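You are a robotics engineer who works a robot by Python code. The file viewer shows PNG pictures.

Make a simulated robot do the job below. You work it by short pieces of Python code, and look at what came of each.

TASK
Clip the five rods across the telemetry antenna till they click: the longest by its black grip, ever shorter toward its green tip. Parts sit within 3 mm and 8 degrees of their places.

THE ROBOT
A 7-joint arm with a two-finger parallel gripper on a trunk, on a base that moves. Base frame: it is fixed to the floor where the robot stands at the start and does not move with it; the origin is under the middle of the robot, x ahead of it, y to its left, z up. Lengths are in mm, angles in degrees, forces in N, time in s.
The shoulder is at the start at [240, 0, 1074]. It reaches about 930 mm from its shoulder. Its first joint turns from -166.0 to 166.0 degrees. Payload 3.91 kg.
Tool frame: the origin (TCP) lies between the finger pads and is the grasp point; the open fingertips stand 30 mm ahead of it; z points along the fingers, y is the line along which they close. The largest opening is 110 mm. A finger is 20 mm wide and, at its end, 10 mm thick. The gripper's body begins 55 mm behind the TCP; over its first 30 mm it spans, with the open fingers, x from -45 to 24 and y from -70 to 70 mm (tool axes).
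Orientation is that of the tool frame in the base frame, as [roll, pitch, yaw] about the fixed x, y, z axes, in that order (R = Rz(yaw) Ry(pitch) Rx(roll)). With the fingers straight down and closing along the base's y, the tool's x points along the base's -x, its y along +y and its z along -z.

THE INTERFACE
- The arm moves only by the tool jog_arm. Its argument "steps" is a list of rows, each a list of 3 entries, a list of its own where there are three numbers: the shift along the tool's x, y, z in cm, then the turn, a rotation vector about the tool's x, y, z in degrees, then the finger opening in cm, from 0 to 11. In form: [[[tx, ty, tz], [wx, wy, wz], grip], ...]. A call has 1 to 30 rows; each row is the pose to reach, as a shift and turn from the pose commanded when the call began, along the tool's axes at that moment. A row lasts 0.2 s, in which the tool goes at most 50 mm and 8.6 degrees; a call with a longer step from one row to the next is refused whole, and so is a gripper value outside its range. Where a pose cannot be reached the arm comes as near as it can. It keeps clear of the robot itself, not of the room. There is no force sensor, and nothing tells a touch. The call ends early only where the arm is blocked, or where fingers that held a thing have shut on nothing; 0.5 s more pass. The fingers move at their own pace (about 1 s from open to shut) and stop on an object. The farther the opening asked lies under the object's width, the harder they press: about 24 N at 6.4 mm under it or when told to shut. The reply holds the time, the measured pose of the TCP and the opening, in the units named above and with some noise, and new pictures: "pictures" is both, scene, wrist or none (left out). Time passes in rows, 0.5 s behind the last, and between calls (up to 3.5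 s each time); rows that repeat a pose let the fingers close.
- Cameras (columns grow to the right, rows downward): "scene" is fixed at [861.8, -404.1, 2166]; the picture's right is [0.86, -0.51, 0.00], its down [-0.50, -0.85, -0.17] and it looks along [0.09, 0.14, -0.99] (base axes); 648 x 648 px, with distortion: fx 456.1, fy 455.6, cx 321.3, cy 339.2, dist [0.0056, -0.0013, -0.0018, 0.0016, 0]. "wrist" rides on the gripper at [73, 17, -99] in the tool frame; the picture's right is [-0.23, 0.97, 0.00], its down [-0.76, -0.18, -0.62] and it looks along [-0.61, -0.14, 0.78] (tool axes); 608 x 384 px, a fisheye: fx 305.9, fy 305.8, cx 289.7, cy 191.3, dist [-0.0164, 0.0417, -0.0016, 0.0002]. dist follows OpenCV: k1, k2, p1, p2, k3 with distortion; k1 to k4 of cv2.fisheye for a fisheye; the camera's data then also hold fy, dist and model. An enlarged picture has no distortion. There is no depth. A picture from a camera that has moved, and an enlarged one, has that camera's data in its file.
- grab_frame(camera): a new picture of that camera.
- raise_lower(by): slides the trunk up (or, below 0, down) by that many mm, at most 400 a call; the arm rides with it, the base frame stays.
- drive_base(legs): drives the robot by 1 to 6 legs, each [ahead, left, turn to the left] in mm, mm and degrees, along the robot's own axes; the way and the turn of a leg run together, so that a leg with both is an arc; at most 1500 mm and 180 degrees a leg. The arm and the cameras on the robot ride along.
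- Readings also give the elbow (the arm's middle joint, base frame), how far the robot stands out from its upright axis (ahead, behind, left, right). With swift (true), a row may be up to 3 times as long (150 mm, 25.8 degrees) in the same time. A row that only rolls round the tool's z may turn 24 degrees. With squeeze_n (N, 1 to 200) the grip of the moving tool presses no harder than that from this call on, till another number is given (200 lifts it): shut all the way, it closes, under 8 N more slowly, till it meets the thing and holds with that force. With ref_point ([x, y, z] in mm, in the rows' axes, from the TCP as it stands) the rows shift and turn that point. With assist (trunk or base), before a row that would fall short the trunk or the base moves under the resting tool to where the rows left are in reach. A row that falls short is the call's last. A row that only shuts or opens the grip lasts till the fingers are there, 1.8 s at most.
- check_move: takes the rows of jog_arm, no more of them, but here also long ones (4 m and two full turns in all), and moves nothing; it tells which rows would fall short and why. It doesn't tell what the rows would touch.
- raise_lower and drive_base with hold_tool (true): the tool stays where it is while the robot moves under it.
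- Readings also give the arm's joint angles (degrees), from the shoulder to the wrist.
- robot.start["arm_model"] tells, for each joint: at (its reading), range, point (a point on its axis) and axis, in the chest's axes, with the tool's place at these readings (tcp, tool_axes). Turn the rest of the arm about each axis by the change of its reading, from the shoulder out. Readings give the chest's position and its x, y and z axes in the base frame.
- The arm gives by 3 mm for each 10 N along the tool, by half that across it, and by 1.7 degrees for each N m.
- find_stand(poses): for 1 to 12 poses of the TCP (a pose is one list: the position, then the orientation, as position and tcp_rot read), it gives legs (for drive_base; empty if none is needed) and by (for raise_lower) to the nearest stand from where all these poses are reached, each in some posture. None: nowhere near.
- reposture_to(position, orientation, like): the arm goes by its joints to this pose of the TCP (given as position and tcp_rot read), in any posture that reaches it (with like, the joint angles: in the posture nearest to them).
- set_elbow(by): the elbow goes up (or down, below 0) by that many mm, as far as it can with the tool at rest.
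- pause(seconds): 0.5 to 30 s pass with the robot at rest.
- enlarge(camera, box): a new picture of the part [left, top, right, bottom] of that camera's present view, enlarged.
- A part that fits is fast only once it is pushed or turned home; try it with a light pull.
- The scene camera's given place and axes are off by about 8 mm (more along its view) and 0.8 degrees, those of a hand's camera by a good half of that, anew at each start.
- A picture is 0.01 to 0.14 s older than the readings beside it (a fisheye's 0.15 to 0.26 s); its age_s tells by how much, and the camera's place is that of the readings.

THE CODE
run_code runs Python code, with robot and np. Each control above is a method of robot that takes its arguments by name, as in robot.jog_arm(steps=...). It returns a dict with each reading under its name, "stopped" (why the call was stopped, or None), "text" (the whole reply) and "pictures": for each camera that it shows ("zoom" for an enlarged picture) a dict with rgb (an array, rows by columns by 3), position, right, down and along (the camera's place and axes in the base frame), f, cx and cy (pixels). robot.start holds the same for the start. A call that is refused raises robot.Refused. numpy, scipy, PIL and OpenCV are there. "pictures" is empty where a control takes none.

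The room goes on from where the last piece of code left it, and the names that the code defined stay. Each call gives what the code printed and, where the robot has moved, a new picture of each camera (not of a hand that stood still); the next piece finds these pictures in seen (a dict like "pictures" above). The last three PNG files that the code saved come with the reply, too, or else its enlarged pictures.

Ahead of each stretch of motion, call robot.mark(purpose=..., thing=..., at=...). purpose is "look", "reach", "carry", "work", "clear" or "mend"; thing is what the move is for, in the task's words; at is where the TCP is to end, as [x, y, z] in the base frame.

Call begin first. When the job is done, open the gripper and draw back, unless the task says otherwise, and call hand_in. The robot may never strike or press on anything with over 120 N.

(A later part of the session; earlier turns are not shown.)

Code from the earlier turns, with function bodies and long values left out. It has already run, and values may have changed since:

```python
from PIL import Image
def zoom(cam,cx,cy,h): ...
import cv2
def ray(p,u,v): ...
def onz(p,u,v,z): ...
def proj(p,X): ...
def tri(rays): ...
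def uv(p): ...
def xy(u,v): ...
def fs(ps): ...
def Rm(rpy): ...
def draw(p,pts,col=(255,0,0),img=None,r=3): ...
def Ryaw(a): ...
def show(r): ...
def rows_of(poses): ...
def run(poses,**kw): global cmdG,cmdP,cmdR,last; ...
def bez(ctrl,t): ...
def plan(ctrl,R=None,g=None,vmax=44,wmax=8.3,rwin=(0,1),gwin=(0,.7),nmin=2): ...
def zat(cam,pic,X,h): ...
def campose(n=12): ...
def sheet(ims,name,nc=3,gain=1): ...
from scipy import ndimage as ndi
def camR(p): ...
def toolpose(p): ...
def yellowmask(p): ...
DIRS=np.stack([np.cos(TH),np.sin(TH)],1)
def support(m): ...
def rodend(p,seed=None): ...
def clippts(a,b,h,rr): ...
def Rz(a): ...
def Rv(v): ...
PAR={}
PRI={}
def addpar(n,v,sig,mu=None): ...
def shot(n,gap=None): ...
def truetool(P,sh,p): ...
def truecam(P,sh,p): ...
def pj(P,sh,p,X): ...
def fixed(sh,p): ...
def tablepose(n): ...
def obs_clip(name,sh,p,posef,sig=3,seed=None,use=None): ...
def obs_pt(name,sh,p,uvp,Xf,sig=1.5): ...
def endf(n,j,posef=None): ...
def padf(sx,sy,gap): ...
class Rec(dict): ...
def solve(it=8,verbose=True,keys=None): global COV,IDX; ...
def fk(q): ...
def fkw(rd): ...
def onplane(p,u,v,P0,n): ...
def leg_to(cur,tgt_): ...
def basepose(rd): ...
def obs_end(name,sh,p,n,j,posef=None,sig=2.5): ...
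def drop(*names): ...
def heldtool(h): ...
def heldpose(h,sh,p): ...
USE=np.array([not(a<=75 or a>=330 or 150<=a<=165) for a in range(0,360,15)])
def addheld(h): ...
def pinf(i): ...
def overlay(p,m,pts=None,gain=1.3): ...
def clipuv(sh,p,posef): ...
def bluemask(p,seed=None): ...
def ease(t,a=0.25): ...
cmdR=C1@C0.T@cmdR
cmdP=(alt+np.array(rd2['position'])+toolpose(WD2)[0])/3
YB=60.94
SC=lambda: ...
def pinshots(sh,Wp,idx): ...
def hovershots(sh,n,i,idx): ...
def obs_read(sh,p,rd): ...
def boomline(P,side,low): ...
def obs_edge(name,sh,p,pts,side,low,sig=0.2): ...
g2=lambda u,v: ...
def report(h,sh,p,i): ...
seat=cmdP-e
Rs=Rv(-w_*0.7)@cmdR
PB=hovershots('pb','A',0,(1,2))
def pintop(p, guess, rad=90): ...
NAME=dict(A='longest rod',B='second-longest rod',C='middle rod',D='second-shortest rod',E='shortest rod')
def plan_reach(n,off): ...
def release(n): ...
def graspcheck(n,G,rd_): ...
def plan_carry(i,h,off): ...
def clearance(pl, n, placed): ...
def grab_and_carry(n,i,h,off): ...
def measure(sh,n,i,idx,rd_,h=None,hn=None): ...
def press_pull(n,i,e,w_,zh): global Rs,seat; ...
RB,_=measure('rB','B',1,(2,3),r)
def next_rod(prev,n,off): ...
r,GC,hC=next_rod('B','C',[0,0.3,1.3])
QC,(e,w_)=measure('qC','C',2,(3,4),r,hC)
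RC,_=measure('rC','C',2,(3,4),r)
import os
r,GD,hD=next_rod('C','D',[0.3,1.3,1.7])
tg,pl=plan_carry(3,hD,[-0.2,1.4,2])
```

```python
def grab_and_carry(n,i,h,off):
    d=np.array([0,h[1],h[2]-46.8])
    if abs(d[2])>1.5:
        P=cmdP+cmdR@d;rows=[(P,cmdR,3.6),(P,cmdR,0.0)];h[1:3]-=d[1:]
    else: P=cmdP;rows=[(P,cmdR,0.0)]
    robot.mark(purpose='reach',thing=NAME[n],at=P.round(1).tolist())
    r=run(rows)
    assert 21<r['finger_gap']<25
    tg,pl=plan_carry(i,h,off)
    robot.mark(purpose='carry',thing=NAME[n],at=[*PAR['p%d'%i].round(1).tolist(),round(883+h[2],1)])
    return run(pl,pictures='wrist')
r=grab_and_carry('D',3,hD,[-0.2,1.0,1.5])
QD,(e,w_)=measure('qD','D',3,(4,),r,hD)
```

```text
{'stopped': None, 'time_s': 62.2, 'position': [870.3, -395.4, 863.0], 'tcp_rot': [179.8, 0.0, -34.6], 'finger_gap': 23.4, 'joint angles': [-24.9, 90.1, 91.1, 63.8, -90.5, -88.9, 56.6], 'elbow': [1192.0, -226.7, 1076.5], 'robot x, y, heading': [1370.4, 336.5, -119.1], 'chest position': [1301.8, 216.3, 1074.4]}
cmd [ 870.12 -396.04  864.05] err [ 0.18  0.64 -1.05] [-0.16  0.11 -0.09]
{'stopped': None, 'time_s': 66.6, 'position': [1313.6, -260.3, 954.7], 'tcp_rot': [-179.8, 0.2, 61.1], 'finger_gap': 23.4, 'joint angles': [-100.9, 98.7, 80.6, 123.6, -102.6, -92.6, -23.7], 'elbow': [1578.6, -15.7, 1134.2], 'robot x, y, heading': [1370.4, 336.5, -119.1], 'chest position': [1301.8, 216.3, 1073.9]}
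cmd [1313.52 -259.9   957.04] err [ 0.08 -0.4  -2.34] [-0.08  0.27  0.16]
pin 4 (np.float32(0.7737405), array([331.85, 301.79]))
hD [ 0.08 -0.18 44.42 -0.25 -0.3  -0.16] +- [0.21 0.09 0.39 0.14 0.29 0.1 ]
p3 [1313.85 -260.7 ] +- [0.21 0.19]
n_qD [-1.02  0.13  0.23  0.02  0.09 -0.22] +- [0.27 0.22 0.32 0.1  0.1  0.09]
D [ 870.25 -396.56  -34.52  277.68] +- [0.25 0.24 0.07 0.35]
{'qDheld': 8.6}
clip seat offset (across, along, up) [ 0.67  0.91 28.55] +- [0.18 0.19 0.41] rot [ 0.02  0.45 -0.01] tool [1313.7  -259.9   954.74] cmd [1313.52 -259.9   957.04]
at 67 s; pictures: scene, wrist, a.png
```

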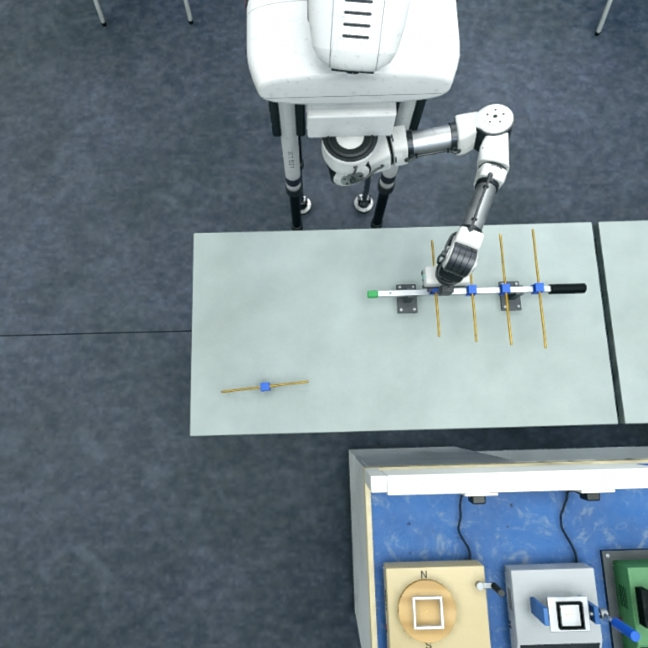

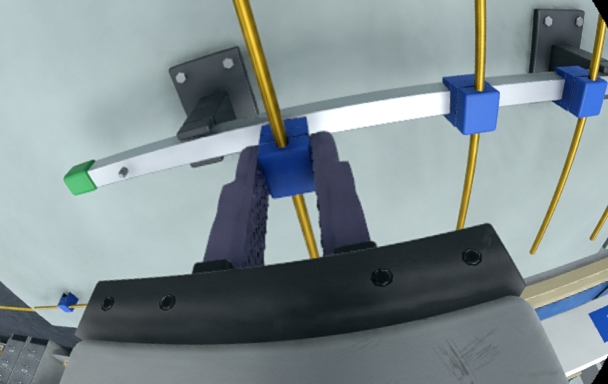

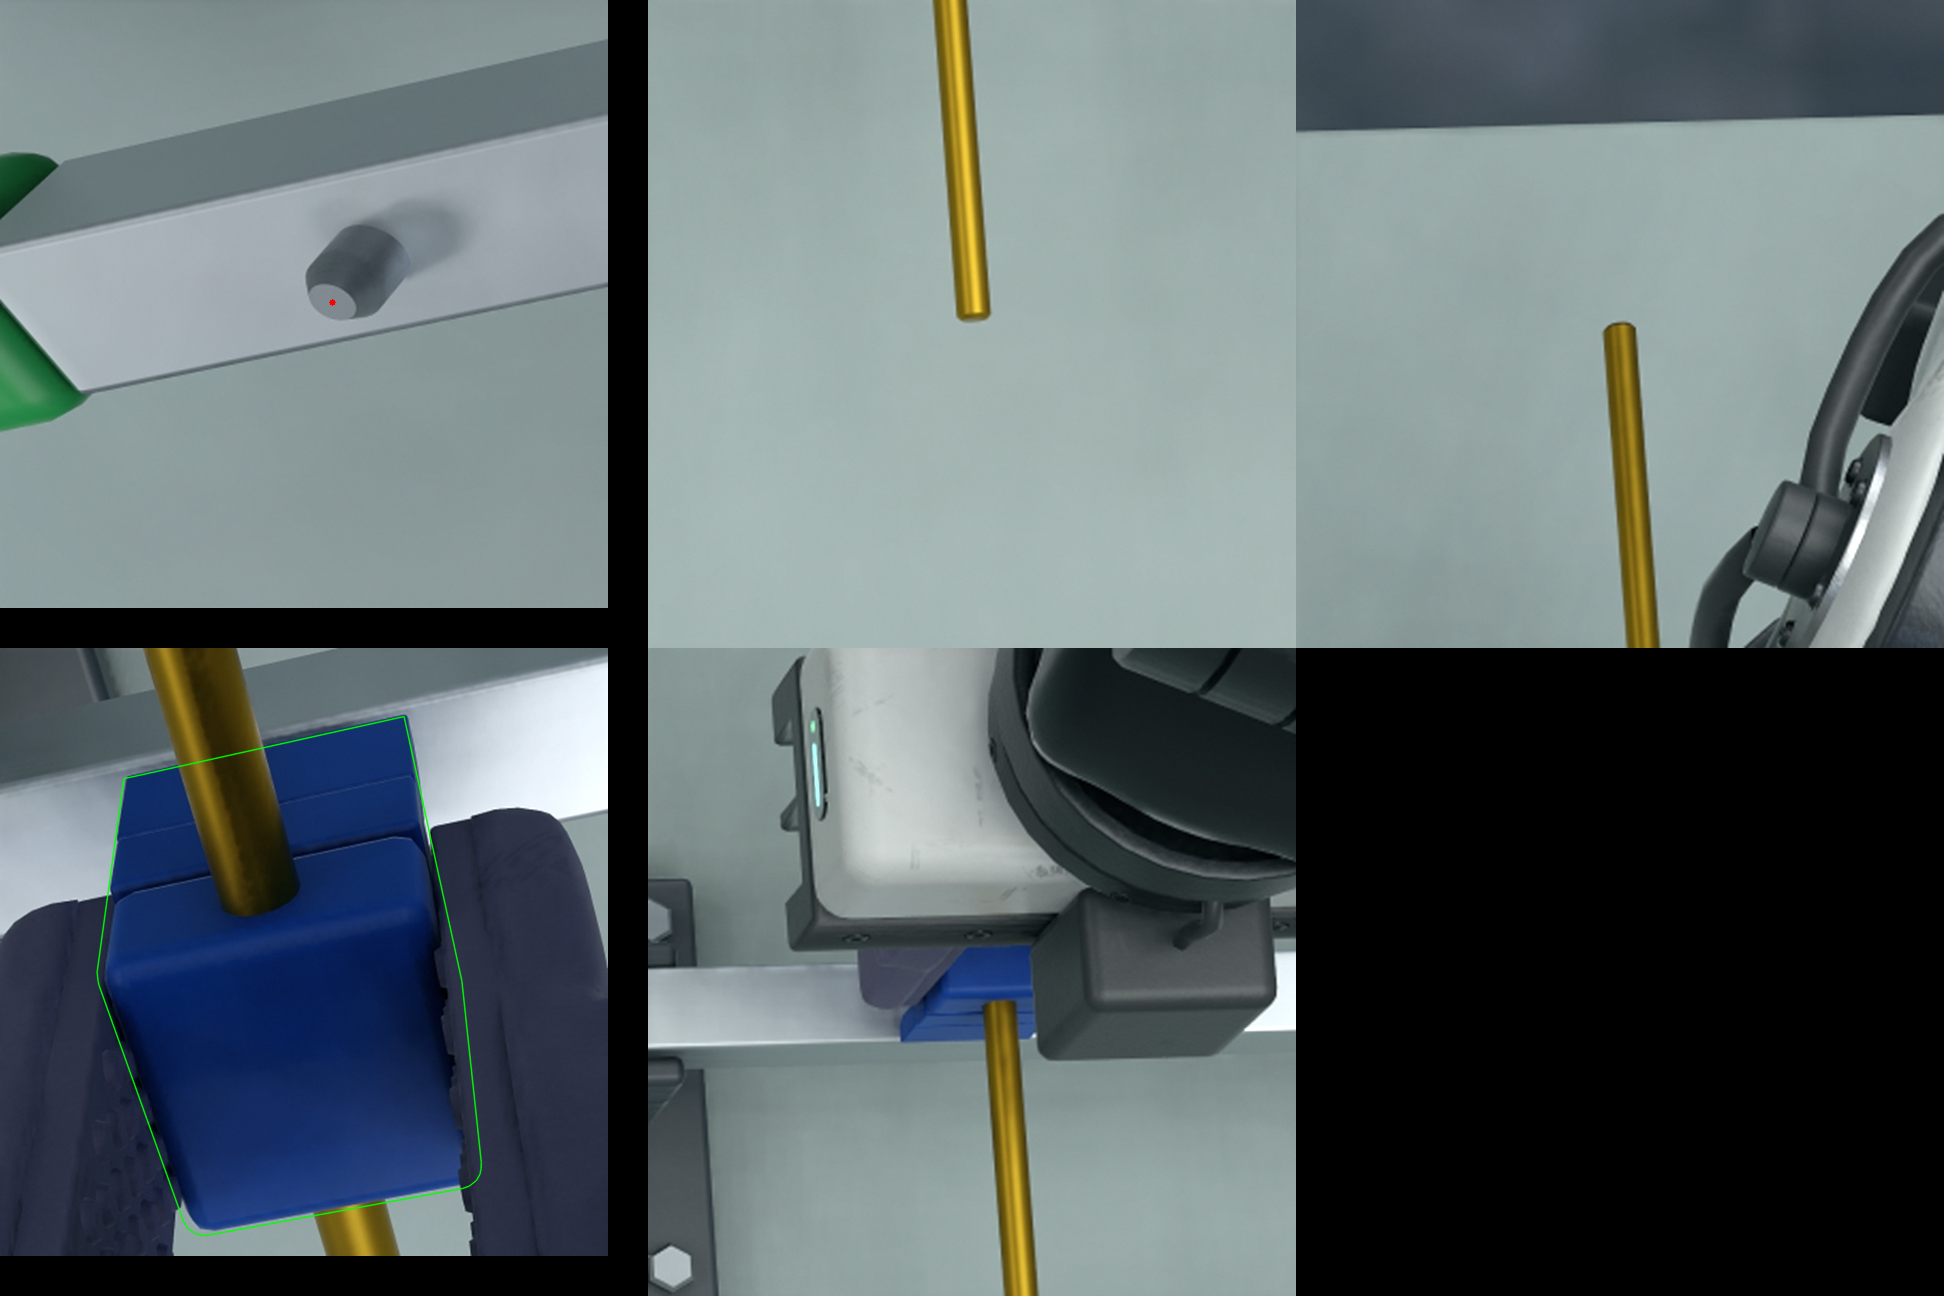

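```python
_bm=bluemask
def bluemask(p,seed=None):
    m=_bm(p,seed)
    if p.get('_held'):
        im=cv2.GaussianBlur(p['rgb'].astype(np.float32),(0,0),0.8);m=ndi.binary_opening(m&(im[...,2]-im[...,0]>45),iterations=2)
    return m
QD['held']['_held']=True
drop('qDheld');PRI['hD'][1][2]=1.5
obs_clip('qDheld','tool',QD['held'],heldtool('hD'),use=USE,sig=2)
solve(verbose=False,keys=['hD','p3'])
e,w_=report('hD','qD',QD['W'],3)
Image.fromarray(overlay(QD['held'],bluemask(QD['held']),clipuv('tool',QD['held'],heldtool('hD')),1.2)).save('a.png')
_hs=hovershots
def hovershots(*a):
    d=_hs(*a);d['held']['_held']=True;return d
```

```text
hD [-0.2  -0.06 44.61  0.03 -0.06 -0.13] +- [0.21 0.09 0.46 0.14 0.29 0.1 ]
p3 [1313.81 -260.72] +- [0.21 0.19]
{}
clip seat offset (across, along, up) [ 0.68  0.68 27.87] +- [0.18 0.18 0.4 ] rot [0.27 0.21 0.05] tool [1313.86 -259.65  954.89] cmd [1313.52 -259.9   957.04]
at 67 s; pictures: a.png
```

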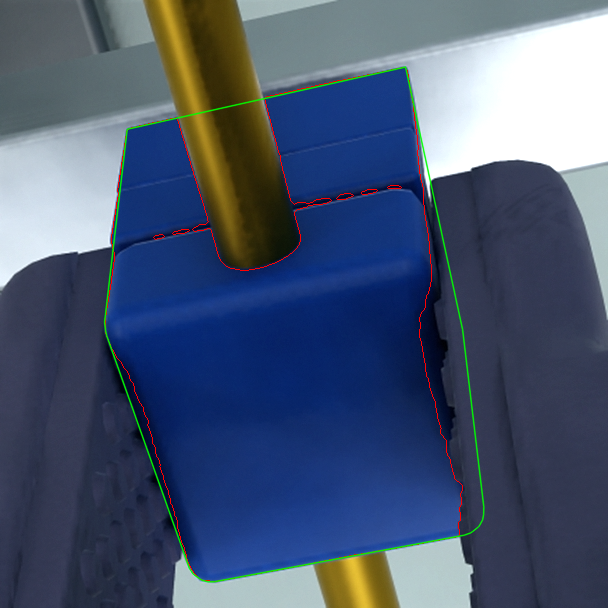

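```python
r=press_pull('D',3,e,w_,r['position'][2])
RD,_=measure('rD','D',3,(4,),r)
os.remove('a.png')
```

```text
{'stopped': None, 'time_s': 68.5, 'position': [1314.4, -259.5, 928.1], 'tcp_rot': [-179.9, 0.2, 61.1], 'finger_gap': 23.4, 'joint angles': [-100.8, 97.4, 84.3, 124.2, -99.4, -90.4, -23.9], 'elbow': [1580.1, -18.0, 1120.6], 'robot x, y, heading': [1370.4, 336.5, -119.1], 'chest position': [1301.7, 216.4, 1072.5]}
cmd [1313.78 -260.83  921.67] err [0.62 1.33 6.43] [-0.15  0.36  0.2 ]
above seat 1.2710860420899053
{'stopped': None, 'time_s': 69.3, 'position': [1314.4, -259.6, 928.1], 'tcp_rot': [-179.9, 0.1, 61.1], 'finger_gap': 23.4, 'joint angles': [-100.9, 97.4, 84.0, 124.4, -99.6, -90.5, -24.0], 'elbow': [1581.3, -16.1, 1121.5], 'robot x, y, heading': [1370.4, 336.5, -119.1], 'chest position': [1302.1, 215.0, 1072.4]}
cmd [1313.78 -260.83  932.37] err [ 0.62  1.23 -4.27] [-0.07  0.31  0.2 ]
rise under pull 0.0
pin 4 (np.float32(0.5692013), array([298.03, 286.74]))
hD [-0.18 -0.06 44.59  0.03  0.   -0.1 ] +- [0.2  0.09 0.44 0.14 0.27 0.09]
p3 [1313.79 -260.69] +- [0.21 0.19]
n_rD [ 0.23 -0.93  0.85  0.   -0.01  0.05] +- [0.25 0.2  0.29 0.1  0.1  0.08]
D [ 870.25 -396.52  -34.52  277.6 ] +- [0.25 0.24 0.07 0.34]
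{}
clip seat offset (across, along, up) [-0.07 -0.06  0.38] +- [0.17 0.18 0.38] rot [0.14 0.08 0.07] tool [1314.03 -260.65  927.41] cmd [1313.78 -260.83  932.37]
at 69 s; pictures: scene, wrist, b.png
```

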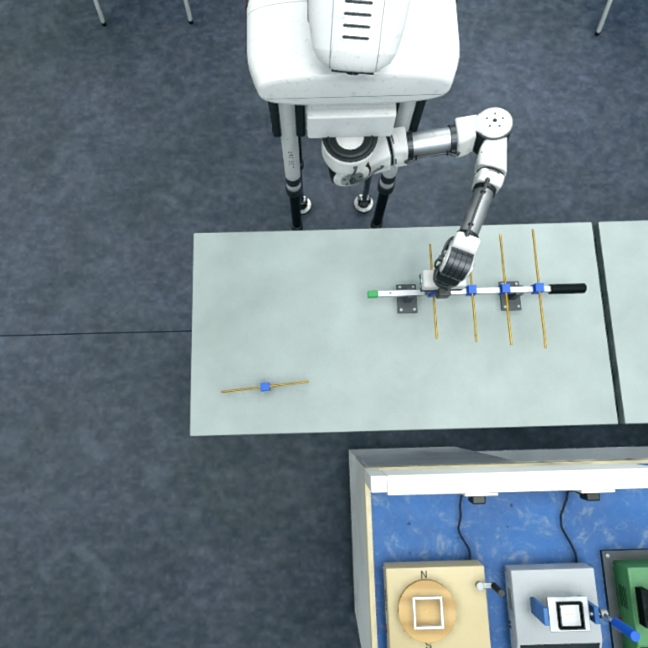

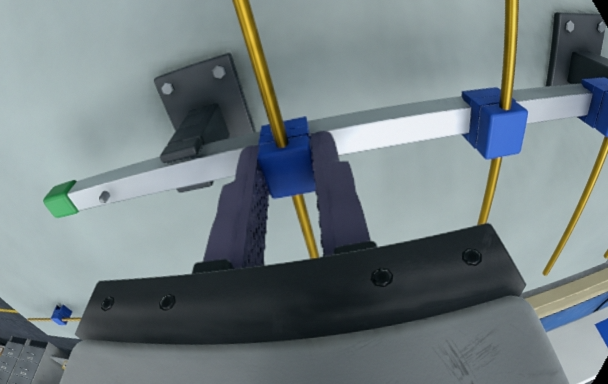

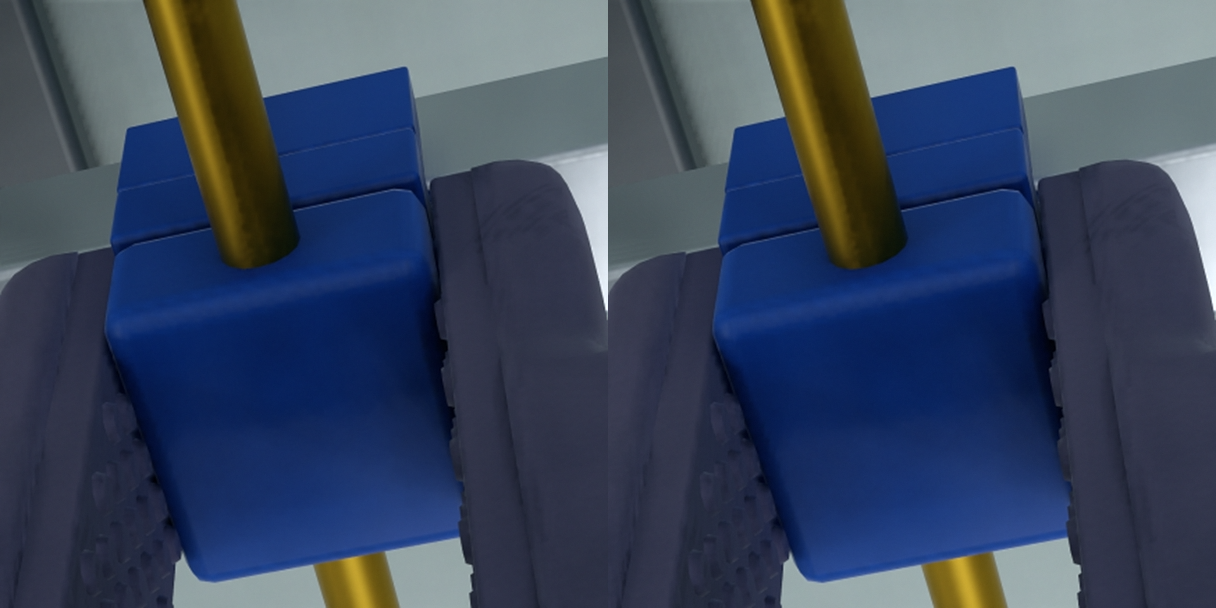

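```python
r,GE,hE=next_rod('D','E',[0,0.6,0.7])
tg,pl=plan_carry(4,hE,[-0.2,0.3,1.5])
print(len(pl),tg);clearance(pl,'E','ABCD');print(robot.check_move(steps=rows_of(pl))['text'])
```

```text
{'stopped': None, 'time_s': 70.2, 'position': [1314.6, -261.5, 927.8], 'tcp_rot': [-179.9, 0.1, 61.1], 'finger_gap': 46.4, 'joint angles': [-100.9, 97.3, 84.1, 124.2, -99.4, -90.6, -23.9], 'elbow': [1580.4, -18.1, 1122.3], 'robot x, y, heading': [1370.5, 336.5, -119.1], 'chest position': [1302.3, 215.2, 1072.8]}
cmd [1313.78 -260.83  929.17] err [ 0.82 -0.67 -1.37] [-0.07  0.31  0.2 ]
20 every row is in reach
{'stopped': None, 'time_s': 74.4, 'position': [762.9, -245.8, 866.6], 'tcp_rot': [179.8, 0.2, -23.9], 'finger_gap': 46.4, 'joint angles': [-13.7, 93.3, 94.4, 74.8, -94.2, -86.2, 24.0], 'elbow': [1124.1, -206.5, 1090.8], 'robot x, y, heading': [1370.4, 336.5, -119.1], 'chest position': [1302.3, 215.2, 1072.9]}
cmd [ 763.56 -245.32  865.7 ] err [-0.66 -0.48  0.9 ] [-0.1   0.26 -0.01]
zt [818.27] +- [0.45]
E [ 763.42 -245.97  -23.89  253.62] +- [0.24 0.22 0.07 0.39]
n_gE [-0.16 -0.56  1.65 -0.02  0.05 -0.03] +- [0.26 0.24 0.28 0.1  0.1  0.11]
{}
clip in tool [ 0.32  0.75 48.8   0.22  0.25 -0.06]
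18 [1208.52 -202.29  958.94]
[303. 301. 291. 261. 221. 181. 145. 117. 101.  98.  94.  74.  62.  51.  36.  25.  21.  20.] shoulder 248
every row is in reach
at 74 s; pictures: scene, wrist, 235_zoom.png
```

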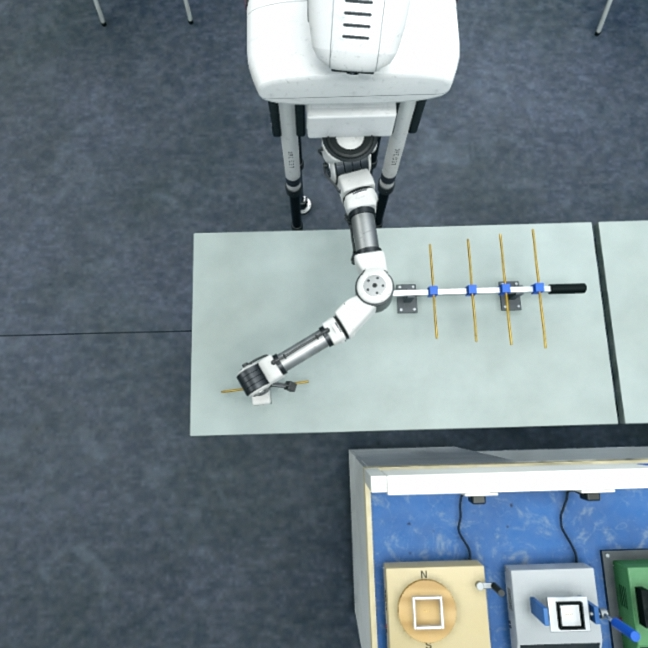

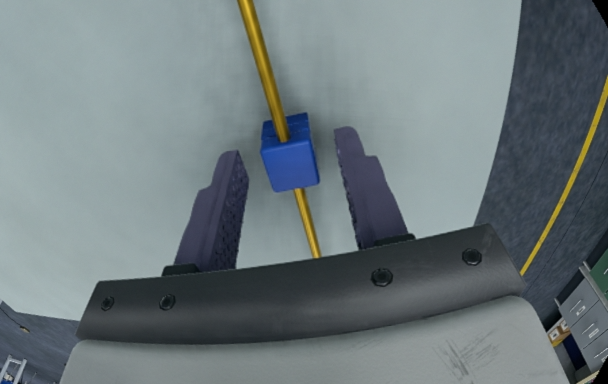

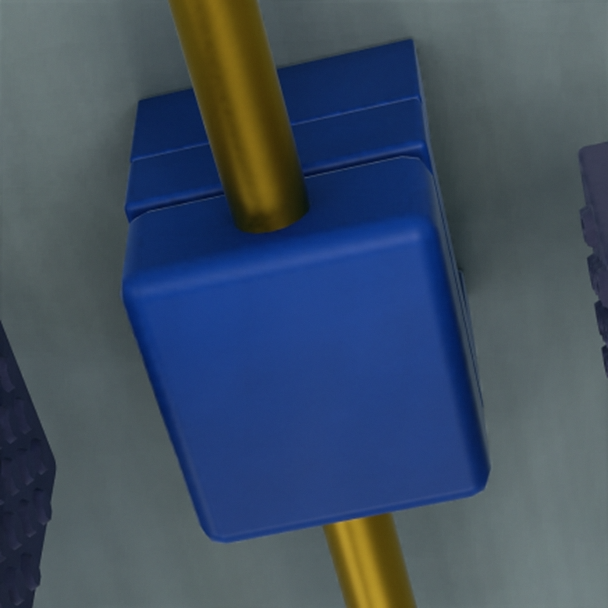

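```python
hE[2]-=0.4
r=grab_and_carry('E',4,hE,[-0.2,0.3,0.5])
hE[2]=46
QE,(e,w_)=measure('qE','E',4,(),r,hE)
PRI['hE'][1][2]=1.5
def seatpose(i): return lambda P:(pinf(i)(P)-[0,0,P['boom'][0]+10.9-0.35],Rz(YB))
def neighbour(sh,d,i):
    t,R=seatpose(i)(PAR);p=zat('wrist',fixed(sh,d['W']),t+[0,0,16],44);d['nb']=p
    obs_clip(sh+'nb',sh,p,seatpose(i),sig=4);solve(verbose=False,keys=['hE'])
    Image.fromarray(overlay(p,None,clipuv(sh,p,seatpose(i)),1.0)).save('b.png')
neighbour('qE',QE,3)
e,w_=report('hE','qE',QE['W'],4)
```

```text
{'stopped': None, 'time_s': 75.3, 'position': [763.3, -246.0, 864.3], 'tcp_rot': [179.8, 0.2, -23.9], 'finger_gap': 23.4, 'joint angles': [-13.7, 93.0, 94.4, 74.4, -94.1, -86.2, 24.2], 'elbow': [1122.7, -209.7, 1090.9], 'robot x, y, heading': [1370.4, 336.5, -119.1], 'chest position': [1302.9, 215.4, 1072.1]}
cmd [ 763.25 -246.01  864.1 ] err [0.05 0.01 0.2 ] [-0.1   0.26 -0.01]
{'stopped': None, 'time_s': 79.1, 'position': [1208.3, -202.7, 956.4], 'tcp_rot': [-179.6, -0.1, 60.8], 'finger_gap': 23.4, 'joint angles': [-90.8, 101.9, 79.1, 134.1, -106.4, -89.1, -44.3], 'elbow': [1546.1, -69.6, 1154.9], 'robot x, y, heading': [1370.4, 336.5, -119.1], 'chest position': [1302.2, 216.1, 1073.9]}
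cmd [1208.52 -202.29  955.94] err [-0.22 -0.41  0.46] [ 0.28  0.3  -0.14]
hE [ 0.25 -0.05 45.7   0.04  0.25 -0.  ] +- [0.2  0.09 0.38 0.14 0.31 0.1 ]
p4 [1208.84 -202.31] +- [0.2  0.17]
n_qE [ 0.94  0.22  1.31  0.04 -0.    0.01] +- [0.29 0.26 0.5  0.1  0.11 0.1 ]
E [ 763.41 -245.97  -23.89  253.54] +- [0.23 0.22 0.07 0.35]
{}
clip seat offset (across, along, up) [-0.09  0.25 27.88] +- [0.24 0.22 0.63] rot [ 0.45 -0.23 -0.12] tool [1208.73 -202.58  955.9 ] cmd [1208.52 -202.29  955.94]
hE [ 0.2  -0.07 45.7   0.02  0.29  0.01] +- [0.2  0.09 0.44 0.14 0.3  0.1 ]
{}
clip seat offset (across, along, up) [-0.06  0.2  28.03] +- [0.17 0.2  0.39] rot [ 0.41 -0.29 -0.11] tool [1208.81 -202.53  956.05] cmd [1208.52 -202.29  955.94]
at 79 s; pictures: scene, wrist, a.png, b.png
```

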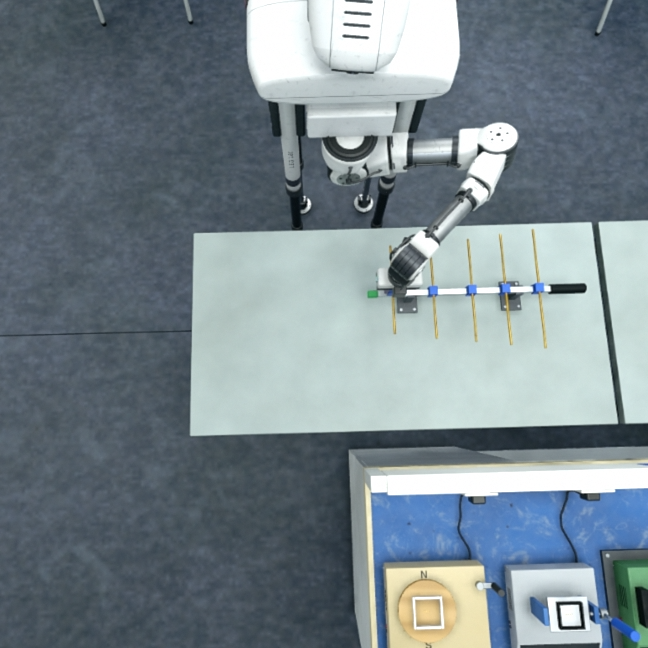

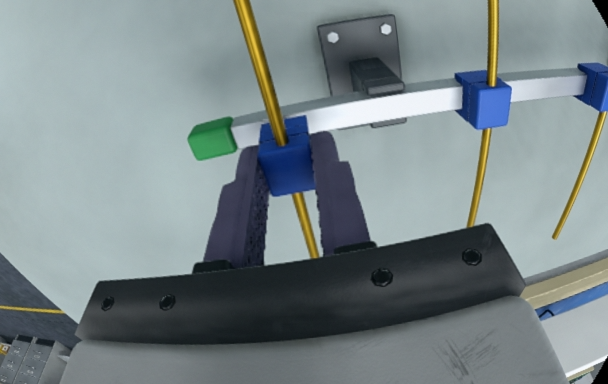

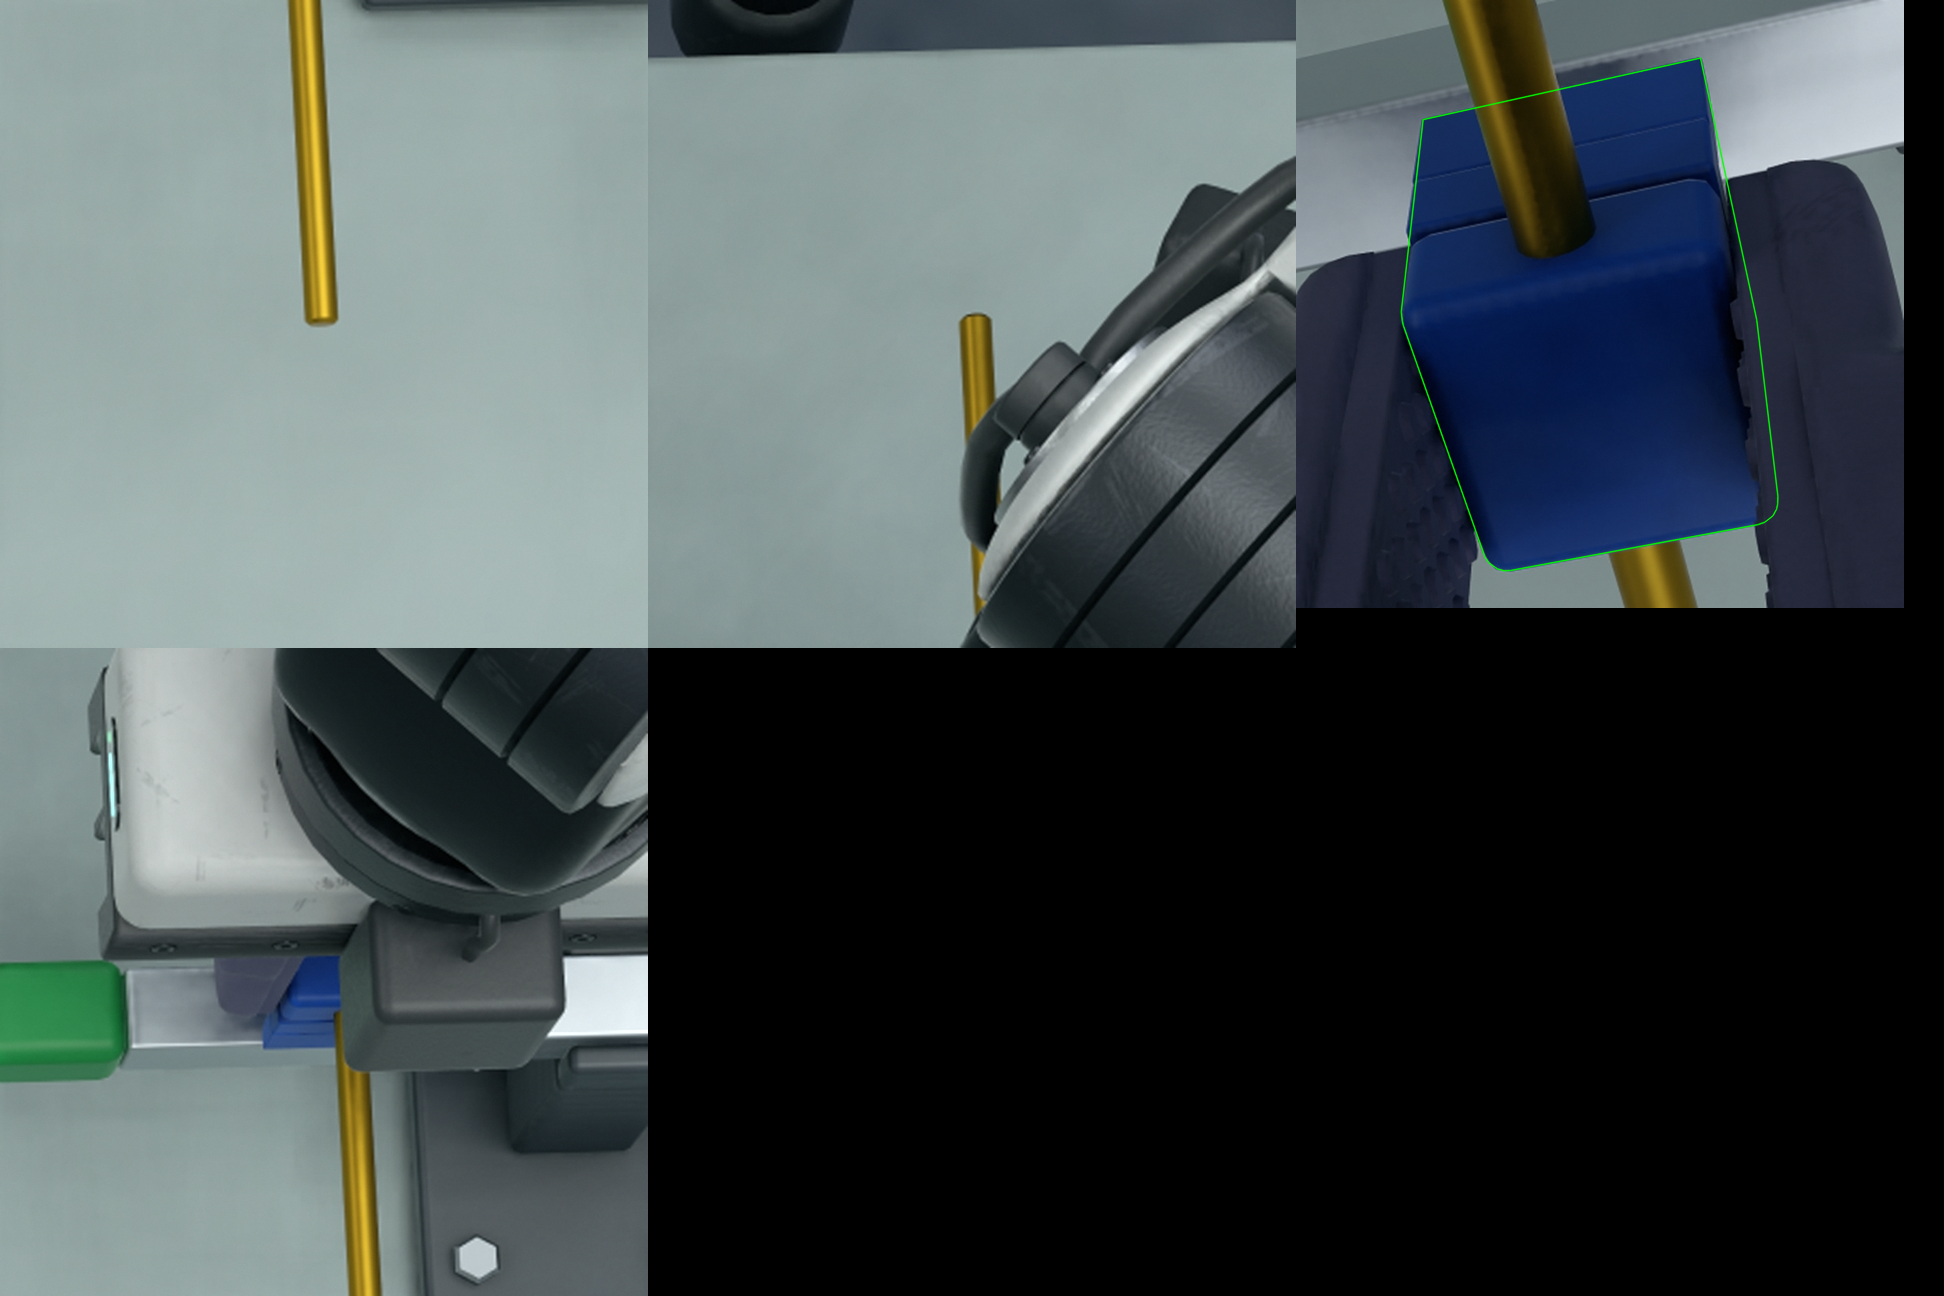

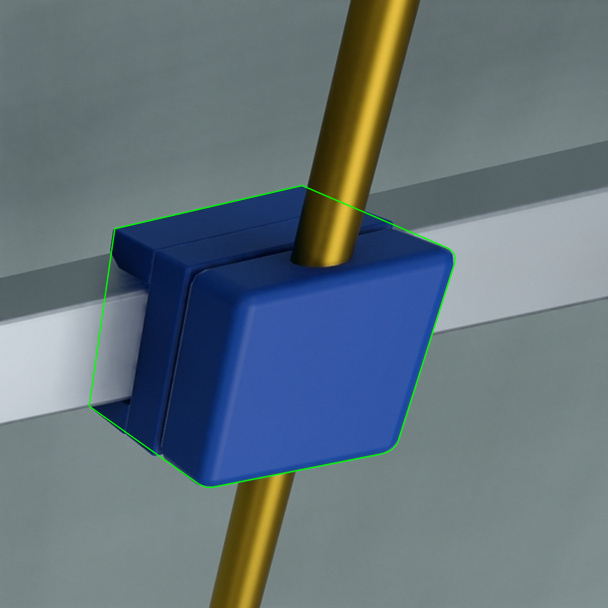

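```python
r=press_pull('E',4,e,w_,r['position'][2])
RE,_=measure('rE','E',4,(),r)
os.remove('a.png');os.rename('b.png','c.png')
neighbour('rE',RE,3);report('hE','rE',RE['W'],4)
```

```text
{'stopped': None, 'time_s': 81.3, 'position': [1209.8, -203.3, 927.9], 'tcp_rot': [180.0, 0.4, 60.7], 'finger_gap': 23.5, 'joint angles': [-90.3, 99.9, 83.4, 135.3, -101.3, -87.3, -45.3], 'elbow': [1546.9, -72.3, 1137.4], 'robot x, y, heading': [1370.4, 336.5, -119.1], 'chest position': [1303.2, 217.3, 1073.3]}
cmd [1208.73 -202.35  920.41] err [ 1.07 -0.95  7.49] [-0.13  0.3  -0.33]
above seat -0.46960826717963755
{'stopped': None, 'time_s': 82.0, 'position': [1209.7, -203.3, 927.8], 'tcp_rot': [-179.9, 0.4, 60.7], 'finger_gap': 23.3, 'joint angles': [-90.6, 100.4, 83.4, 135.6, -101.6, -86.9, -45.3], 'elbow': [1546.1, -71.8, 1144.1], 'robot x, y, heading': [1370.4, 336.5, -119.1], 'chest position': [1302.3, 214.9, 1073.9]}
cmd [1208.73 -202.35  931.11] err [ 0.97 -0.95 -3.31] [-0.08  0.39 -0.33]
rise under pull -0.10000000000002274
hE [ 0.25 -0.07 45.67  0.01  0.36 -0.  ] +- [0.19 0.09 0.43 0.14 0.28 0.09]
p4 [1208.87 -202.35] +- [0.19 0.17]
n_rE [-0.72 -0.44  0.98  0.01 -0.05  0.05] +- [0.27 0.24 0.5  0.1  0.11 0.09]
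E [ 763.44 -246.01  -23.89  253.6 ] +- [0.23 0.22 0.07 0.34]
{}
clip seat offset (across, along, up) [ 0.25 -0.34 -0.6 ] +- [0.23 0.22 0.6 ] rot [-0.03  0.01 -0.1 ] tool [1209.35 -202.28  927.39] cmd [1208.73 -202.35  931.11]
hE [ 0.32 -0.03 45.51  0.05  0.29 -0.01] +- [0.19 0.09 0.42 0.14 0.28 0.09]
{}
clip seat offset (across, along, up) [ 0.13 -0.02 -0.89] +- [0.17 0.19 0.35] rot [ 0.15  0.09 -0.16] tool [1209.06 -202.34  927.03] cmd [1208.73 -202.35  931.11]
at 82 s; pictures: scene, wrist, c.png, b.png
```

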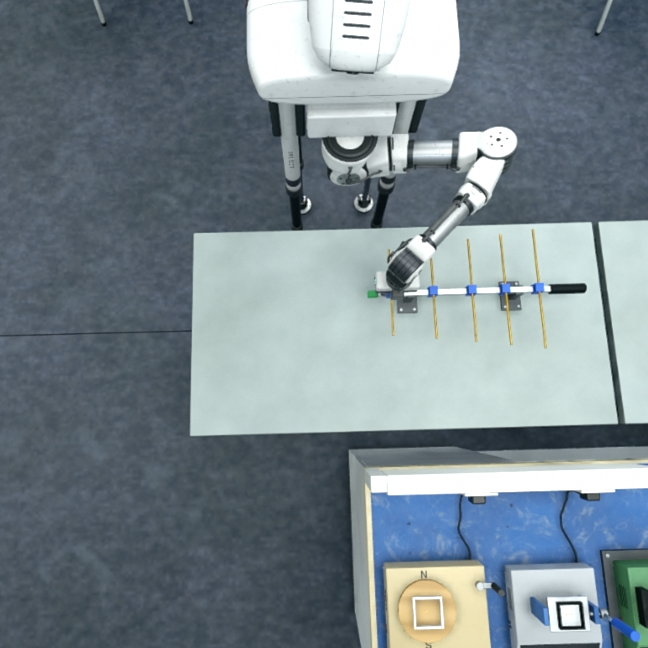

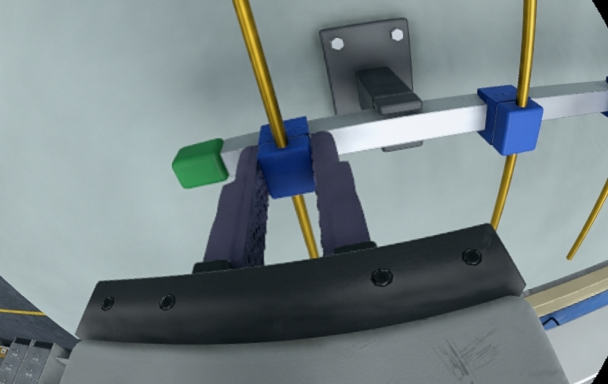

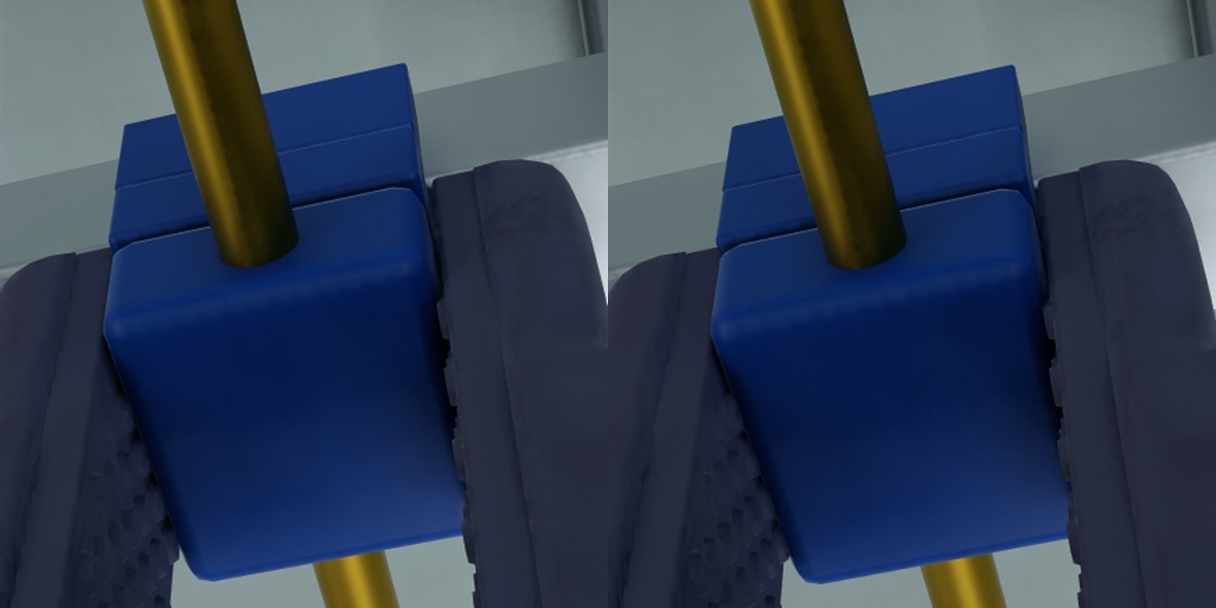

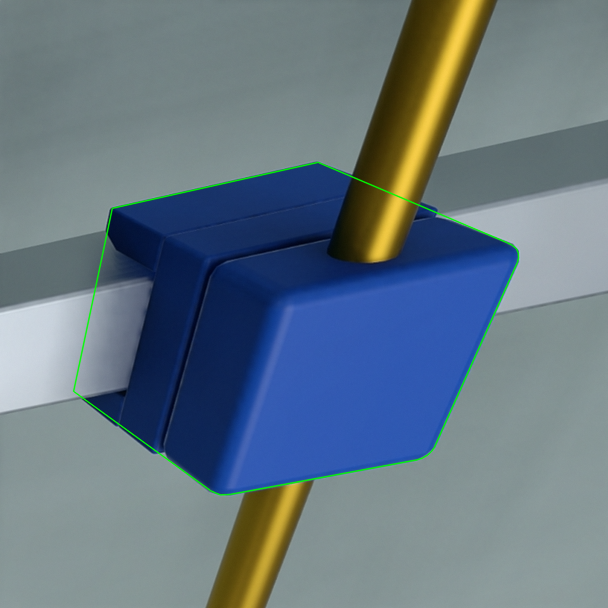

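```python
drop('rEs0','rEs1')
addpar('hE2',[0.2,-0.05,44.5,0,0.3,0],[1,.15,2,.15,.5,.15])
obs_clip('rEheld','tool',RE['held'],heldtool('hE2'),use=USE,sig=2)
for j in(0,1): obs_end('rEs%d'%j,'scene',RE['s%d'%j],'E',j,heldpose('hE2','rE',RE['W']))
solve(verbose=False,keys=['hE','hE2'])
for h,sh,d,i in(('hA','pb',PB,0),('hB','rB',RB,1),('hC','rC',RC,2),('hD','rD',RD,3),('hE2','rE',RE,4)): report(h,sh,d['W'],i)
```

```text
hE [ 0.16 -0.09 45.81  0.01  0.29  0.02] +- [0.19 0.09 0.43 0.14 0.3  0.1 ]
hE2 [ 0.44 -0.05 43.81  0.    0.4  -0.03] +- [0.19 0.09 0.43 0.14 0.3  0.1 ]
{}
clip seat offset (across, along, up) [-0.03  0.02  0.57] +- [0.16 0.22 0.32] rot [-0.36  0.12 -0.03] tool [1576.16 -406.05  929.28] cmd [1208.73 -202.35  931.11]
clip seat offset (across, along, up) [ 0.03 -0.13  0.4 ] +- [0.17 0.17 0.33] rot [-0.22  0.    0.16] tool [1493.26 -360.06  929.78] cmd [1208.73 -202.35  931.11]
clip seat offset (across, along, up) [-0.1   0.08  0.5 ] +- [0.17 0.18 0.34] rot [-0.14  0.12 -0.17] tool [1410.09 -314.18  929.48] cmd [1208.73 -202.35  931.11]
clip seat offset (across, along, up) [-0.04 -0.02  0.42] +- [0.17 0.17 0.36] rot [0.14 0.1  0.07] tool [1314.03 -260.7   927.42] cmd [1208.73 -202.35  931.11]
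clip seat offset (across, along, up) [-0.01  0.02  0.58] +- [0.17 0.2  0.36] rot [ 0.06  0.   -0.11] tool [1208.9  -202.51  926.79] cmd [1208.73 -202.35  931.11]
at 82 s; pictures: none, as the robot has not moved
```

```python
tg=np.r_[xy(400,250),1030.]
robot.mark(purpose='clear',thing=NAME['E'],at=tg.round(1).tolist())
run([(seat,Rs,0.0),(seat,Rs,4.0)])
assert last['finger_gap']>36
pl=plan([cmdP+[0,0,60],cmdP+[0,0,105],tg],Rs,7.0,gwin=(0.35,1))
ck=robot.check_move(steps=rows_of(pl));print(ck['text']);assert ck['text'].startswith('every')
r=run(pl,pictures='both')
for i,n in enumerate('ABCDE'):
    t,R=seatpose(i)(PAR);E_=[]
    for sg in(-1,1):
        X=t+R@[sg*PAR[n][3]/2,0,PAR['dim'][4]];p=zat('scene',SC(),X,14)
        E_.append(onz(fixed('scene',p),*rodend(p),X[2]))
    d=E_[1]-E_[0]
    print(n,'length',np.linalg.norm(d).round(1),'centre off pin',((E_[0]+E_[1])/2-t)[:2],'angle off square',round(np.degrees(np.arctan2(d[1],d[0]))-YB,2))
Image.fromarray(zoom('scene',478,290,120)['rgb']).save('a.png')
sheet([zat('scene',SC(),[*PAR['p%d'%i],900],12)['rgb'][124:524,124:524] for i in range(4,-1,-1)],'b.png',5)
```

```text
{'stopped': None, 'time_s': 83.1, 'position': [1209.8, -201.0, 926.3], 'tcp_rot': [-179.9, 0.4, 60.7], 'finger_gap': 40.6, 'joint angles': [-90.5, 100.3, 83.6, 135.5, -101.4, -86.9, -45.3], 'elbow': [1547.3, -73.2, 1143.9], 'robot x, y, heading': [1370.4, 336.5, -119.1], 'chest position': [1302.6, 215.1, 1074.3]}
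cmd [1208.73 -202.35  927.91] err [ 1.07  1.35 -1.61] [-0.08  0.39 -0.33]
every row is in reach
{'stopped': None, 'time_s': 85.3, 'position': [1034.4, -126.3, 1030.2], 'tcp_rot': [179.9, 0.3, 61.1], 'finger_gap': 70.5, 'joint angles': [-59.1, 110.1, 70.5, 129.2, -117.4, -91.5, -74.1], 'elbow': [1391.6, -176.0, 1210.4], 'robot x, y, heading': [1370.5, 336.5, -119.1], 'chest position': [1302.7, 215.0, 1074.2]}
cmd [1033.89 -127.28 1030.  ] err [0.51 0.98 0.2 ] [-0.09  0.17  0.07]
A length 350.8 centre off pin [0.29 0.26] angle off square -0.01
B length 326.8 centre off pin [0.26 0.22] angle off square 0.16
C length 302.8 centre off pin [0.08 0.26] angle off square -0.11
D length 268.4 centre off pin [-2.34 -4.29] angle off square 0.07
E length 239.3 centre off pin [-3.52 -6.47] angle off square -0.1
at 85 s; pictures: scene, wrist, a.png, b.png
```

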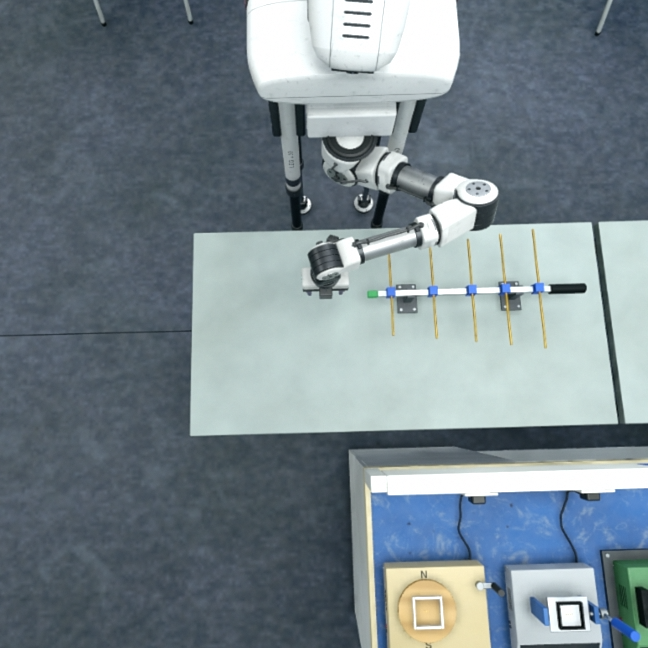

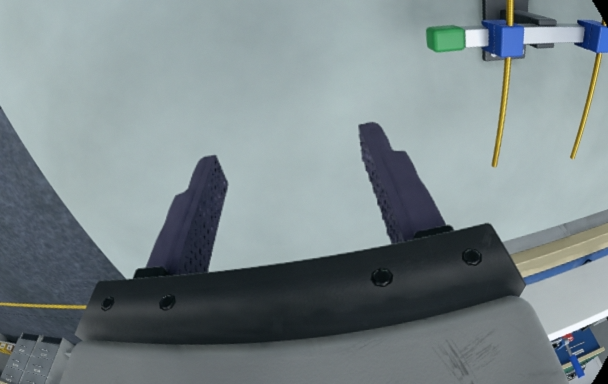

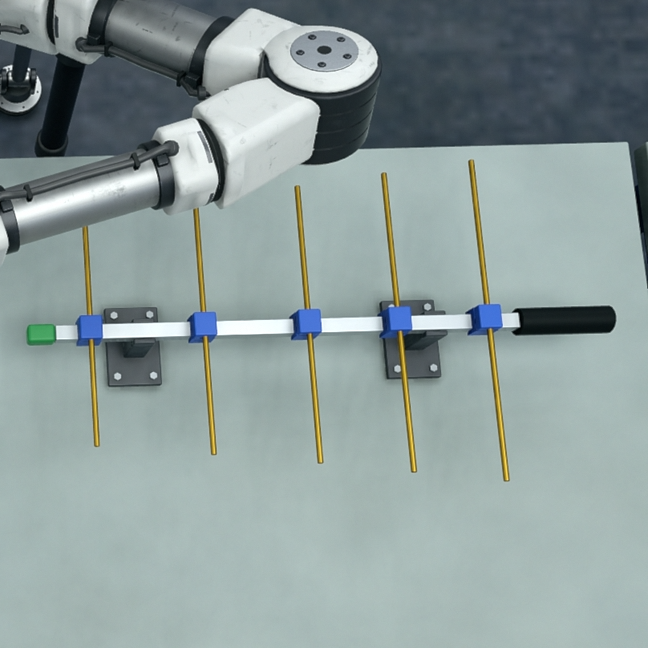

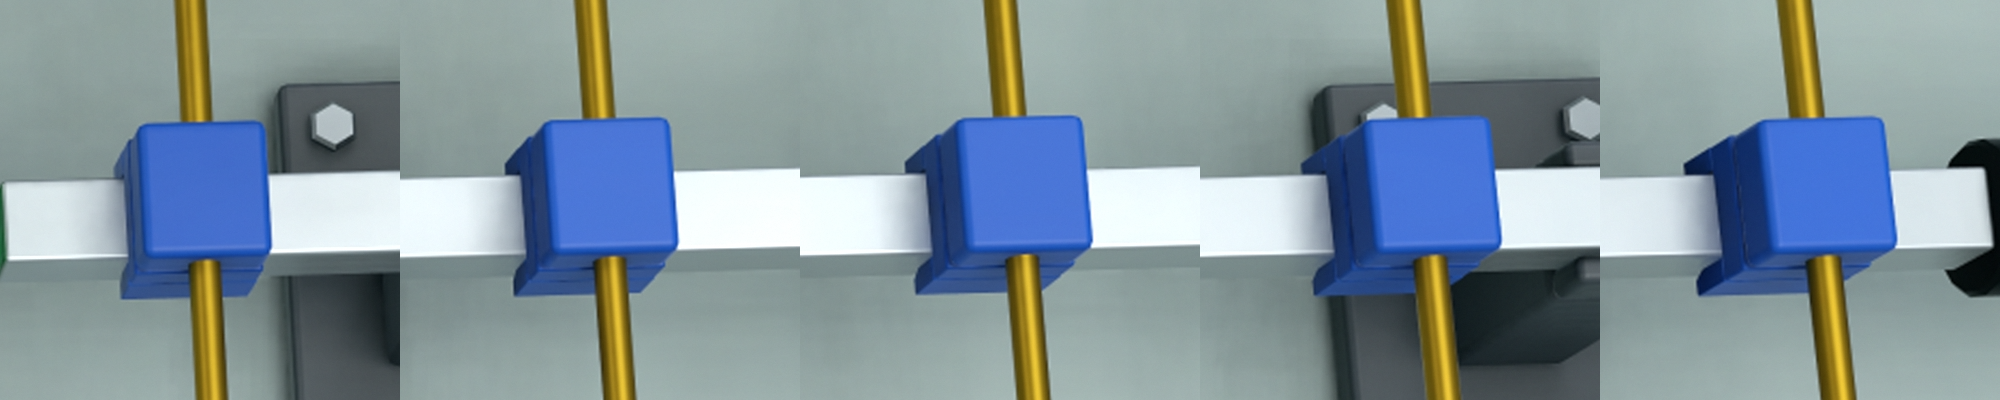

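```python
for i,n in enumerate('ABCDE'):
    t,R=seatpose(i)(PAR);X=t+R@[-PAR[n][3]/2,0,PAR['dim'][4]];p=zat('scene',SC(),X,14)
    q=zat('scene',SC(),t+[0,0,16],12);res=(clipuv('scene',q,seatpose(i))@DIRS.T).max(0)-support(bluemask(q))
    sh_=np.linalg.lstsq(np.c_[DIRS,np.ones(24)],res,rcond=None)[0][:2]*1300/q['f']
    print(n,'far end off (mm)',(onz(fixed('scene',p),*rodend(p),X[2])-X)[:2],'clip off (mm)',sh_)
```

```text
A far end off (mm) [-0.03 -0.22] clip off (mm) [-0.19  0.1 ]
B far end off (mm) [ 0.38 -0.51] clip off (mm) [-0.23  0.03]
C far end off (mm) [-0.42 -0.04] clip off (mm) [-0.04  0.04]
D far end off (mm) [ 0.06 -0.32] clip off (mm) [-0.05  0.07]
E far end off (mm) [-0.25 -0.17] clip off (mm) [-0.22  0.1 ]
at 85 s; pictures: 285_zoom.png, 286_zoom.png, 287_zoom.png
```

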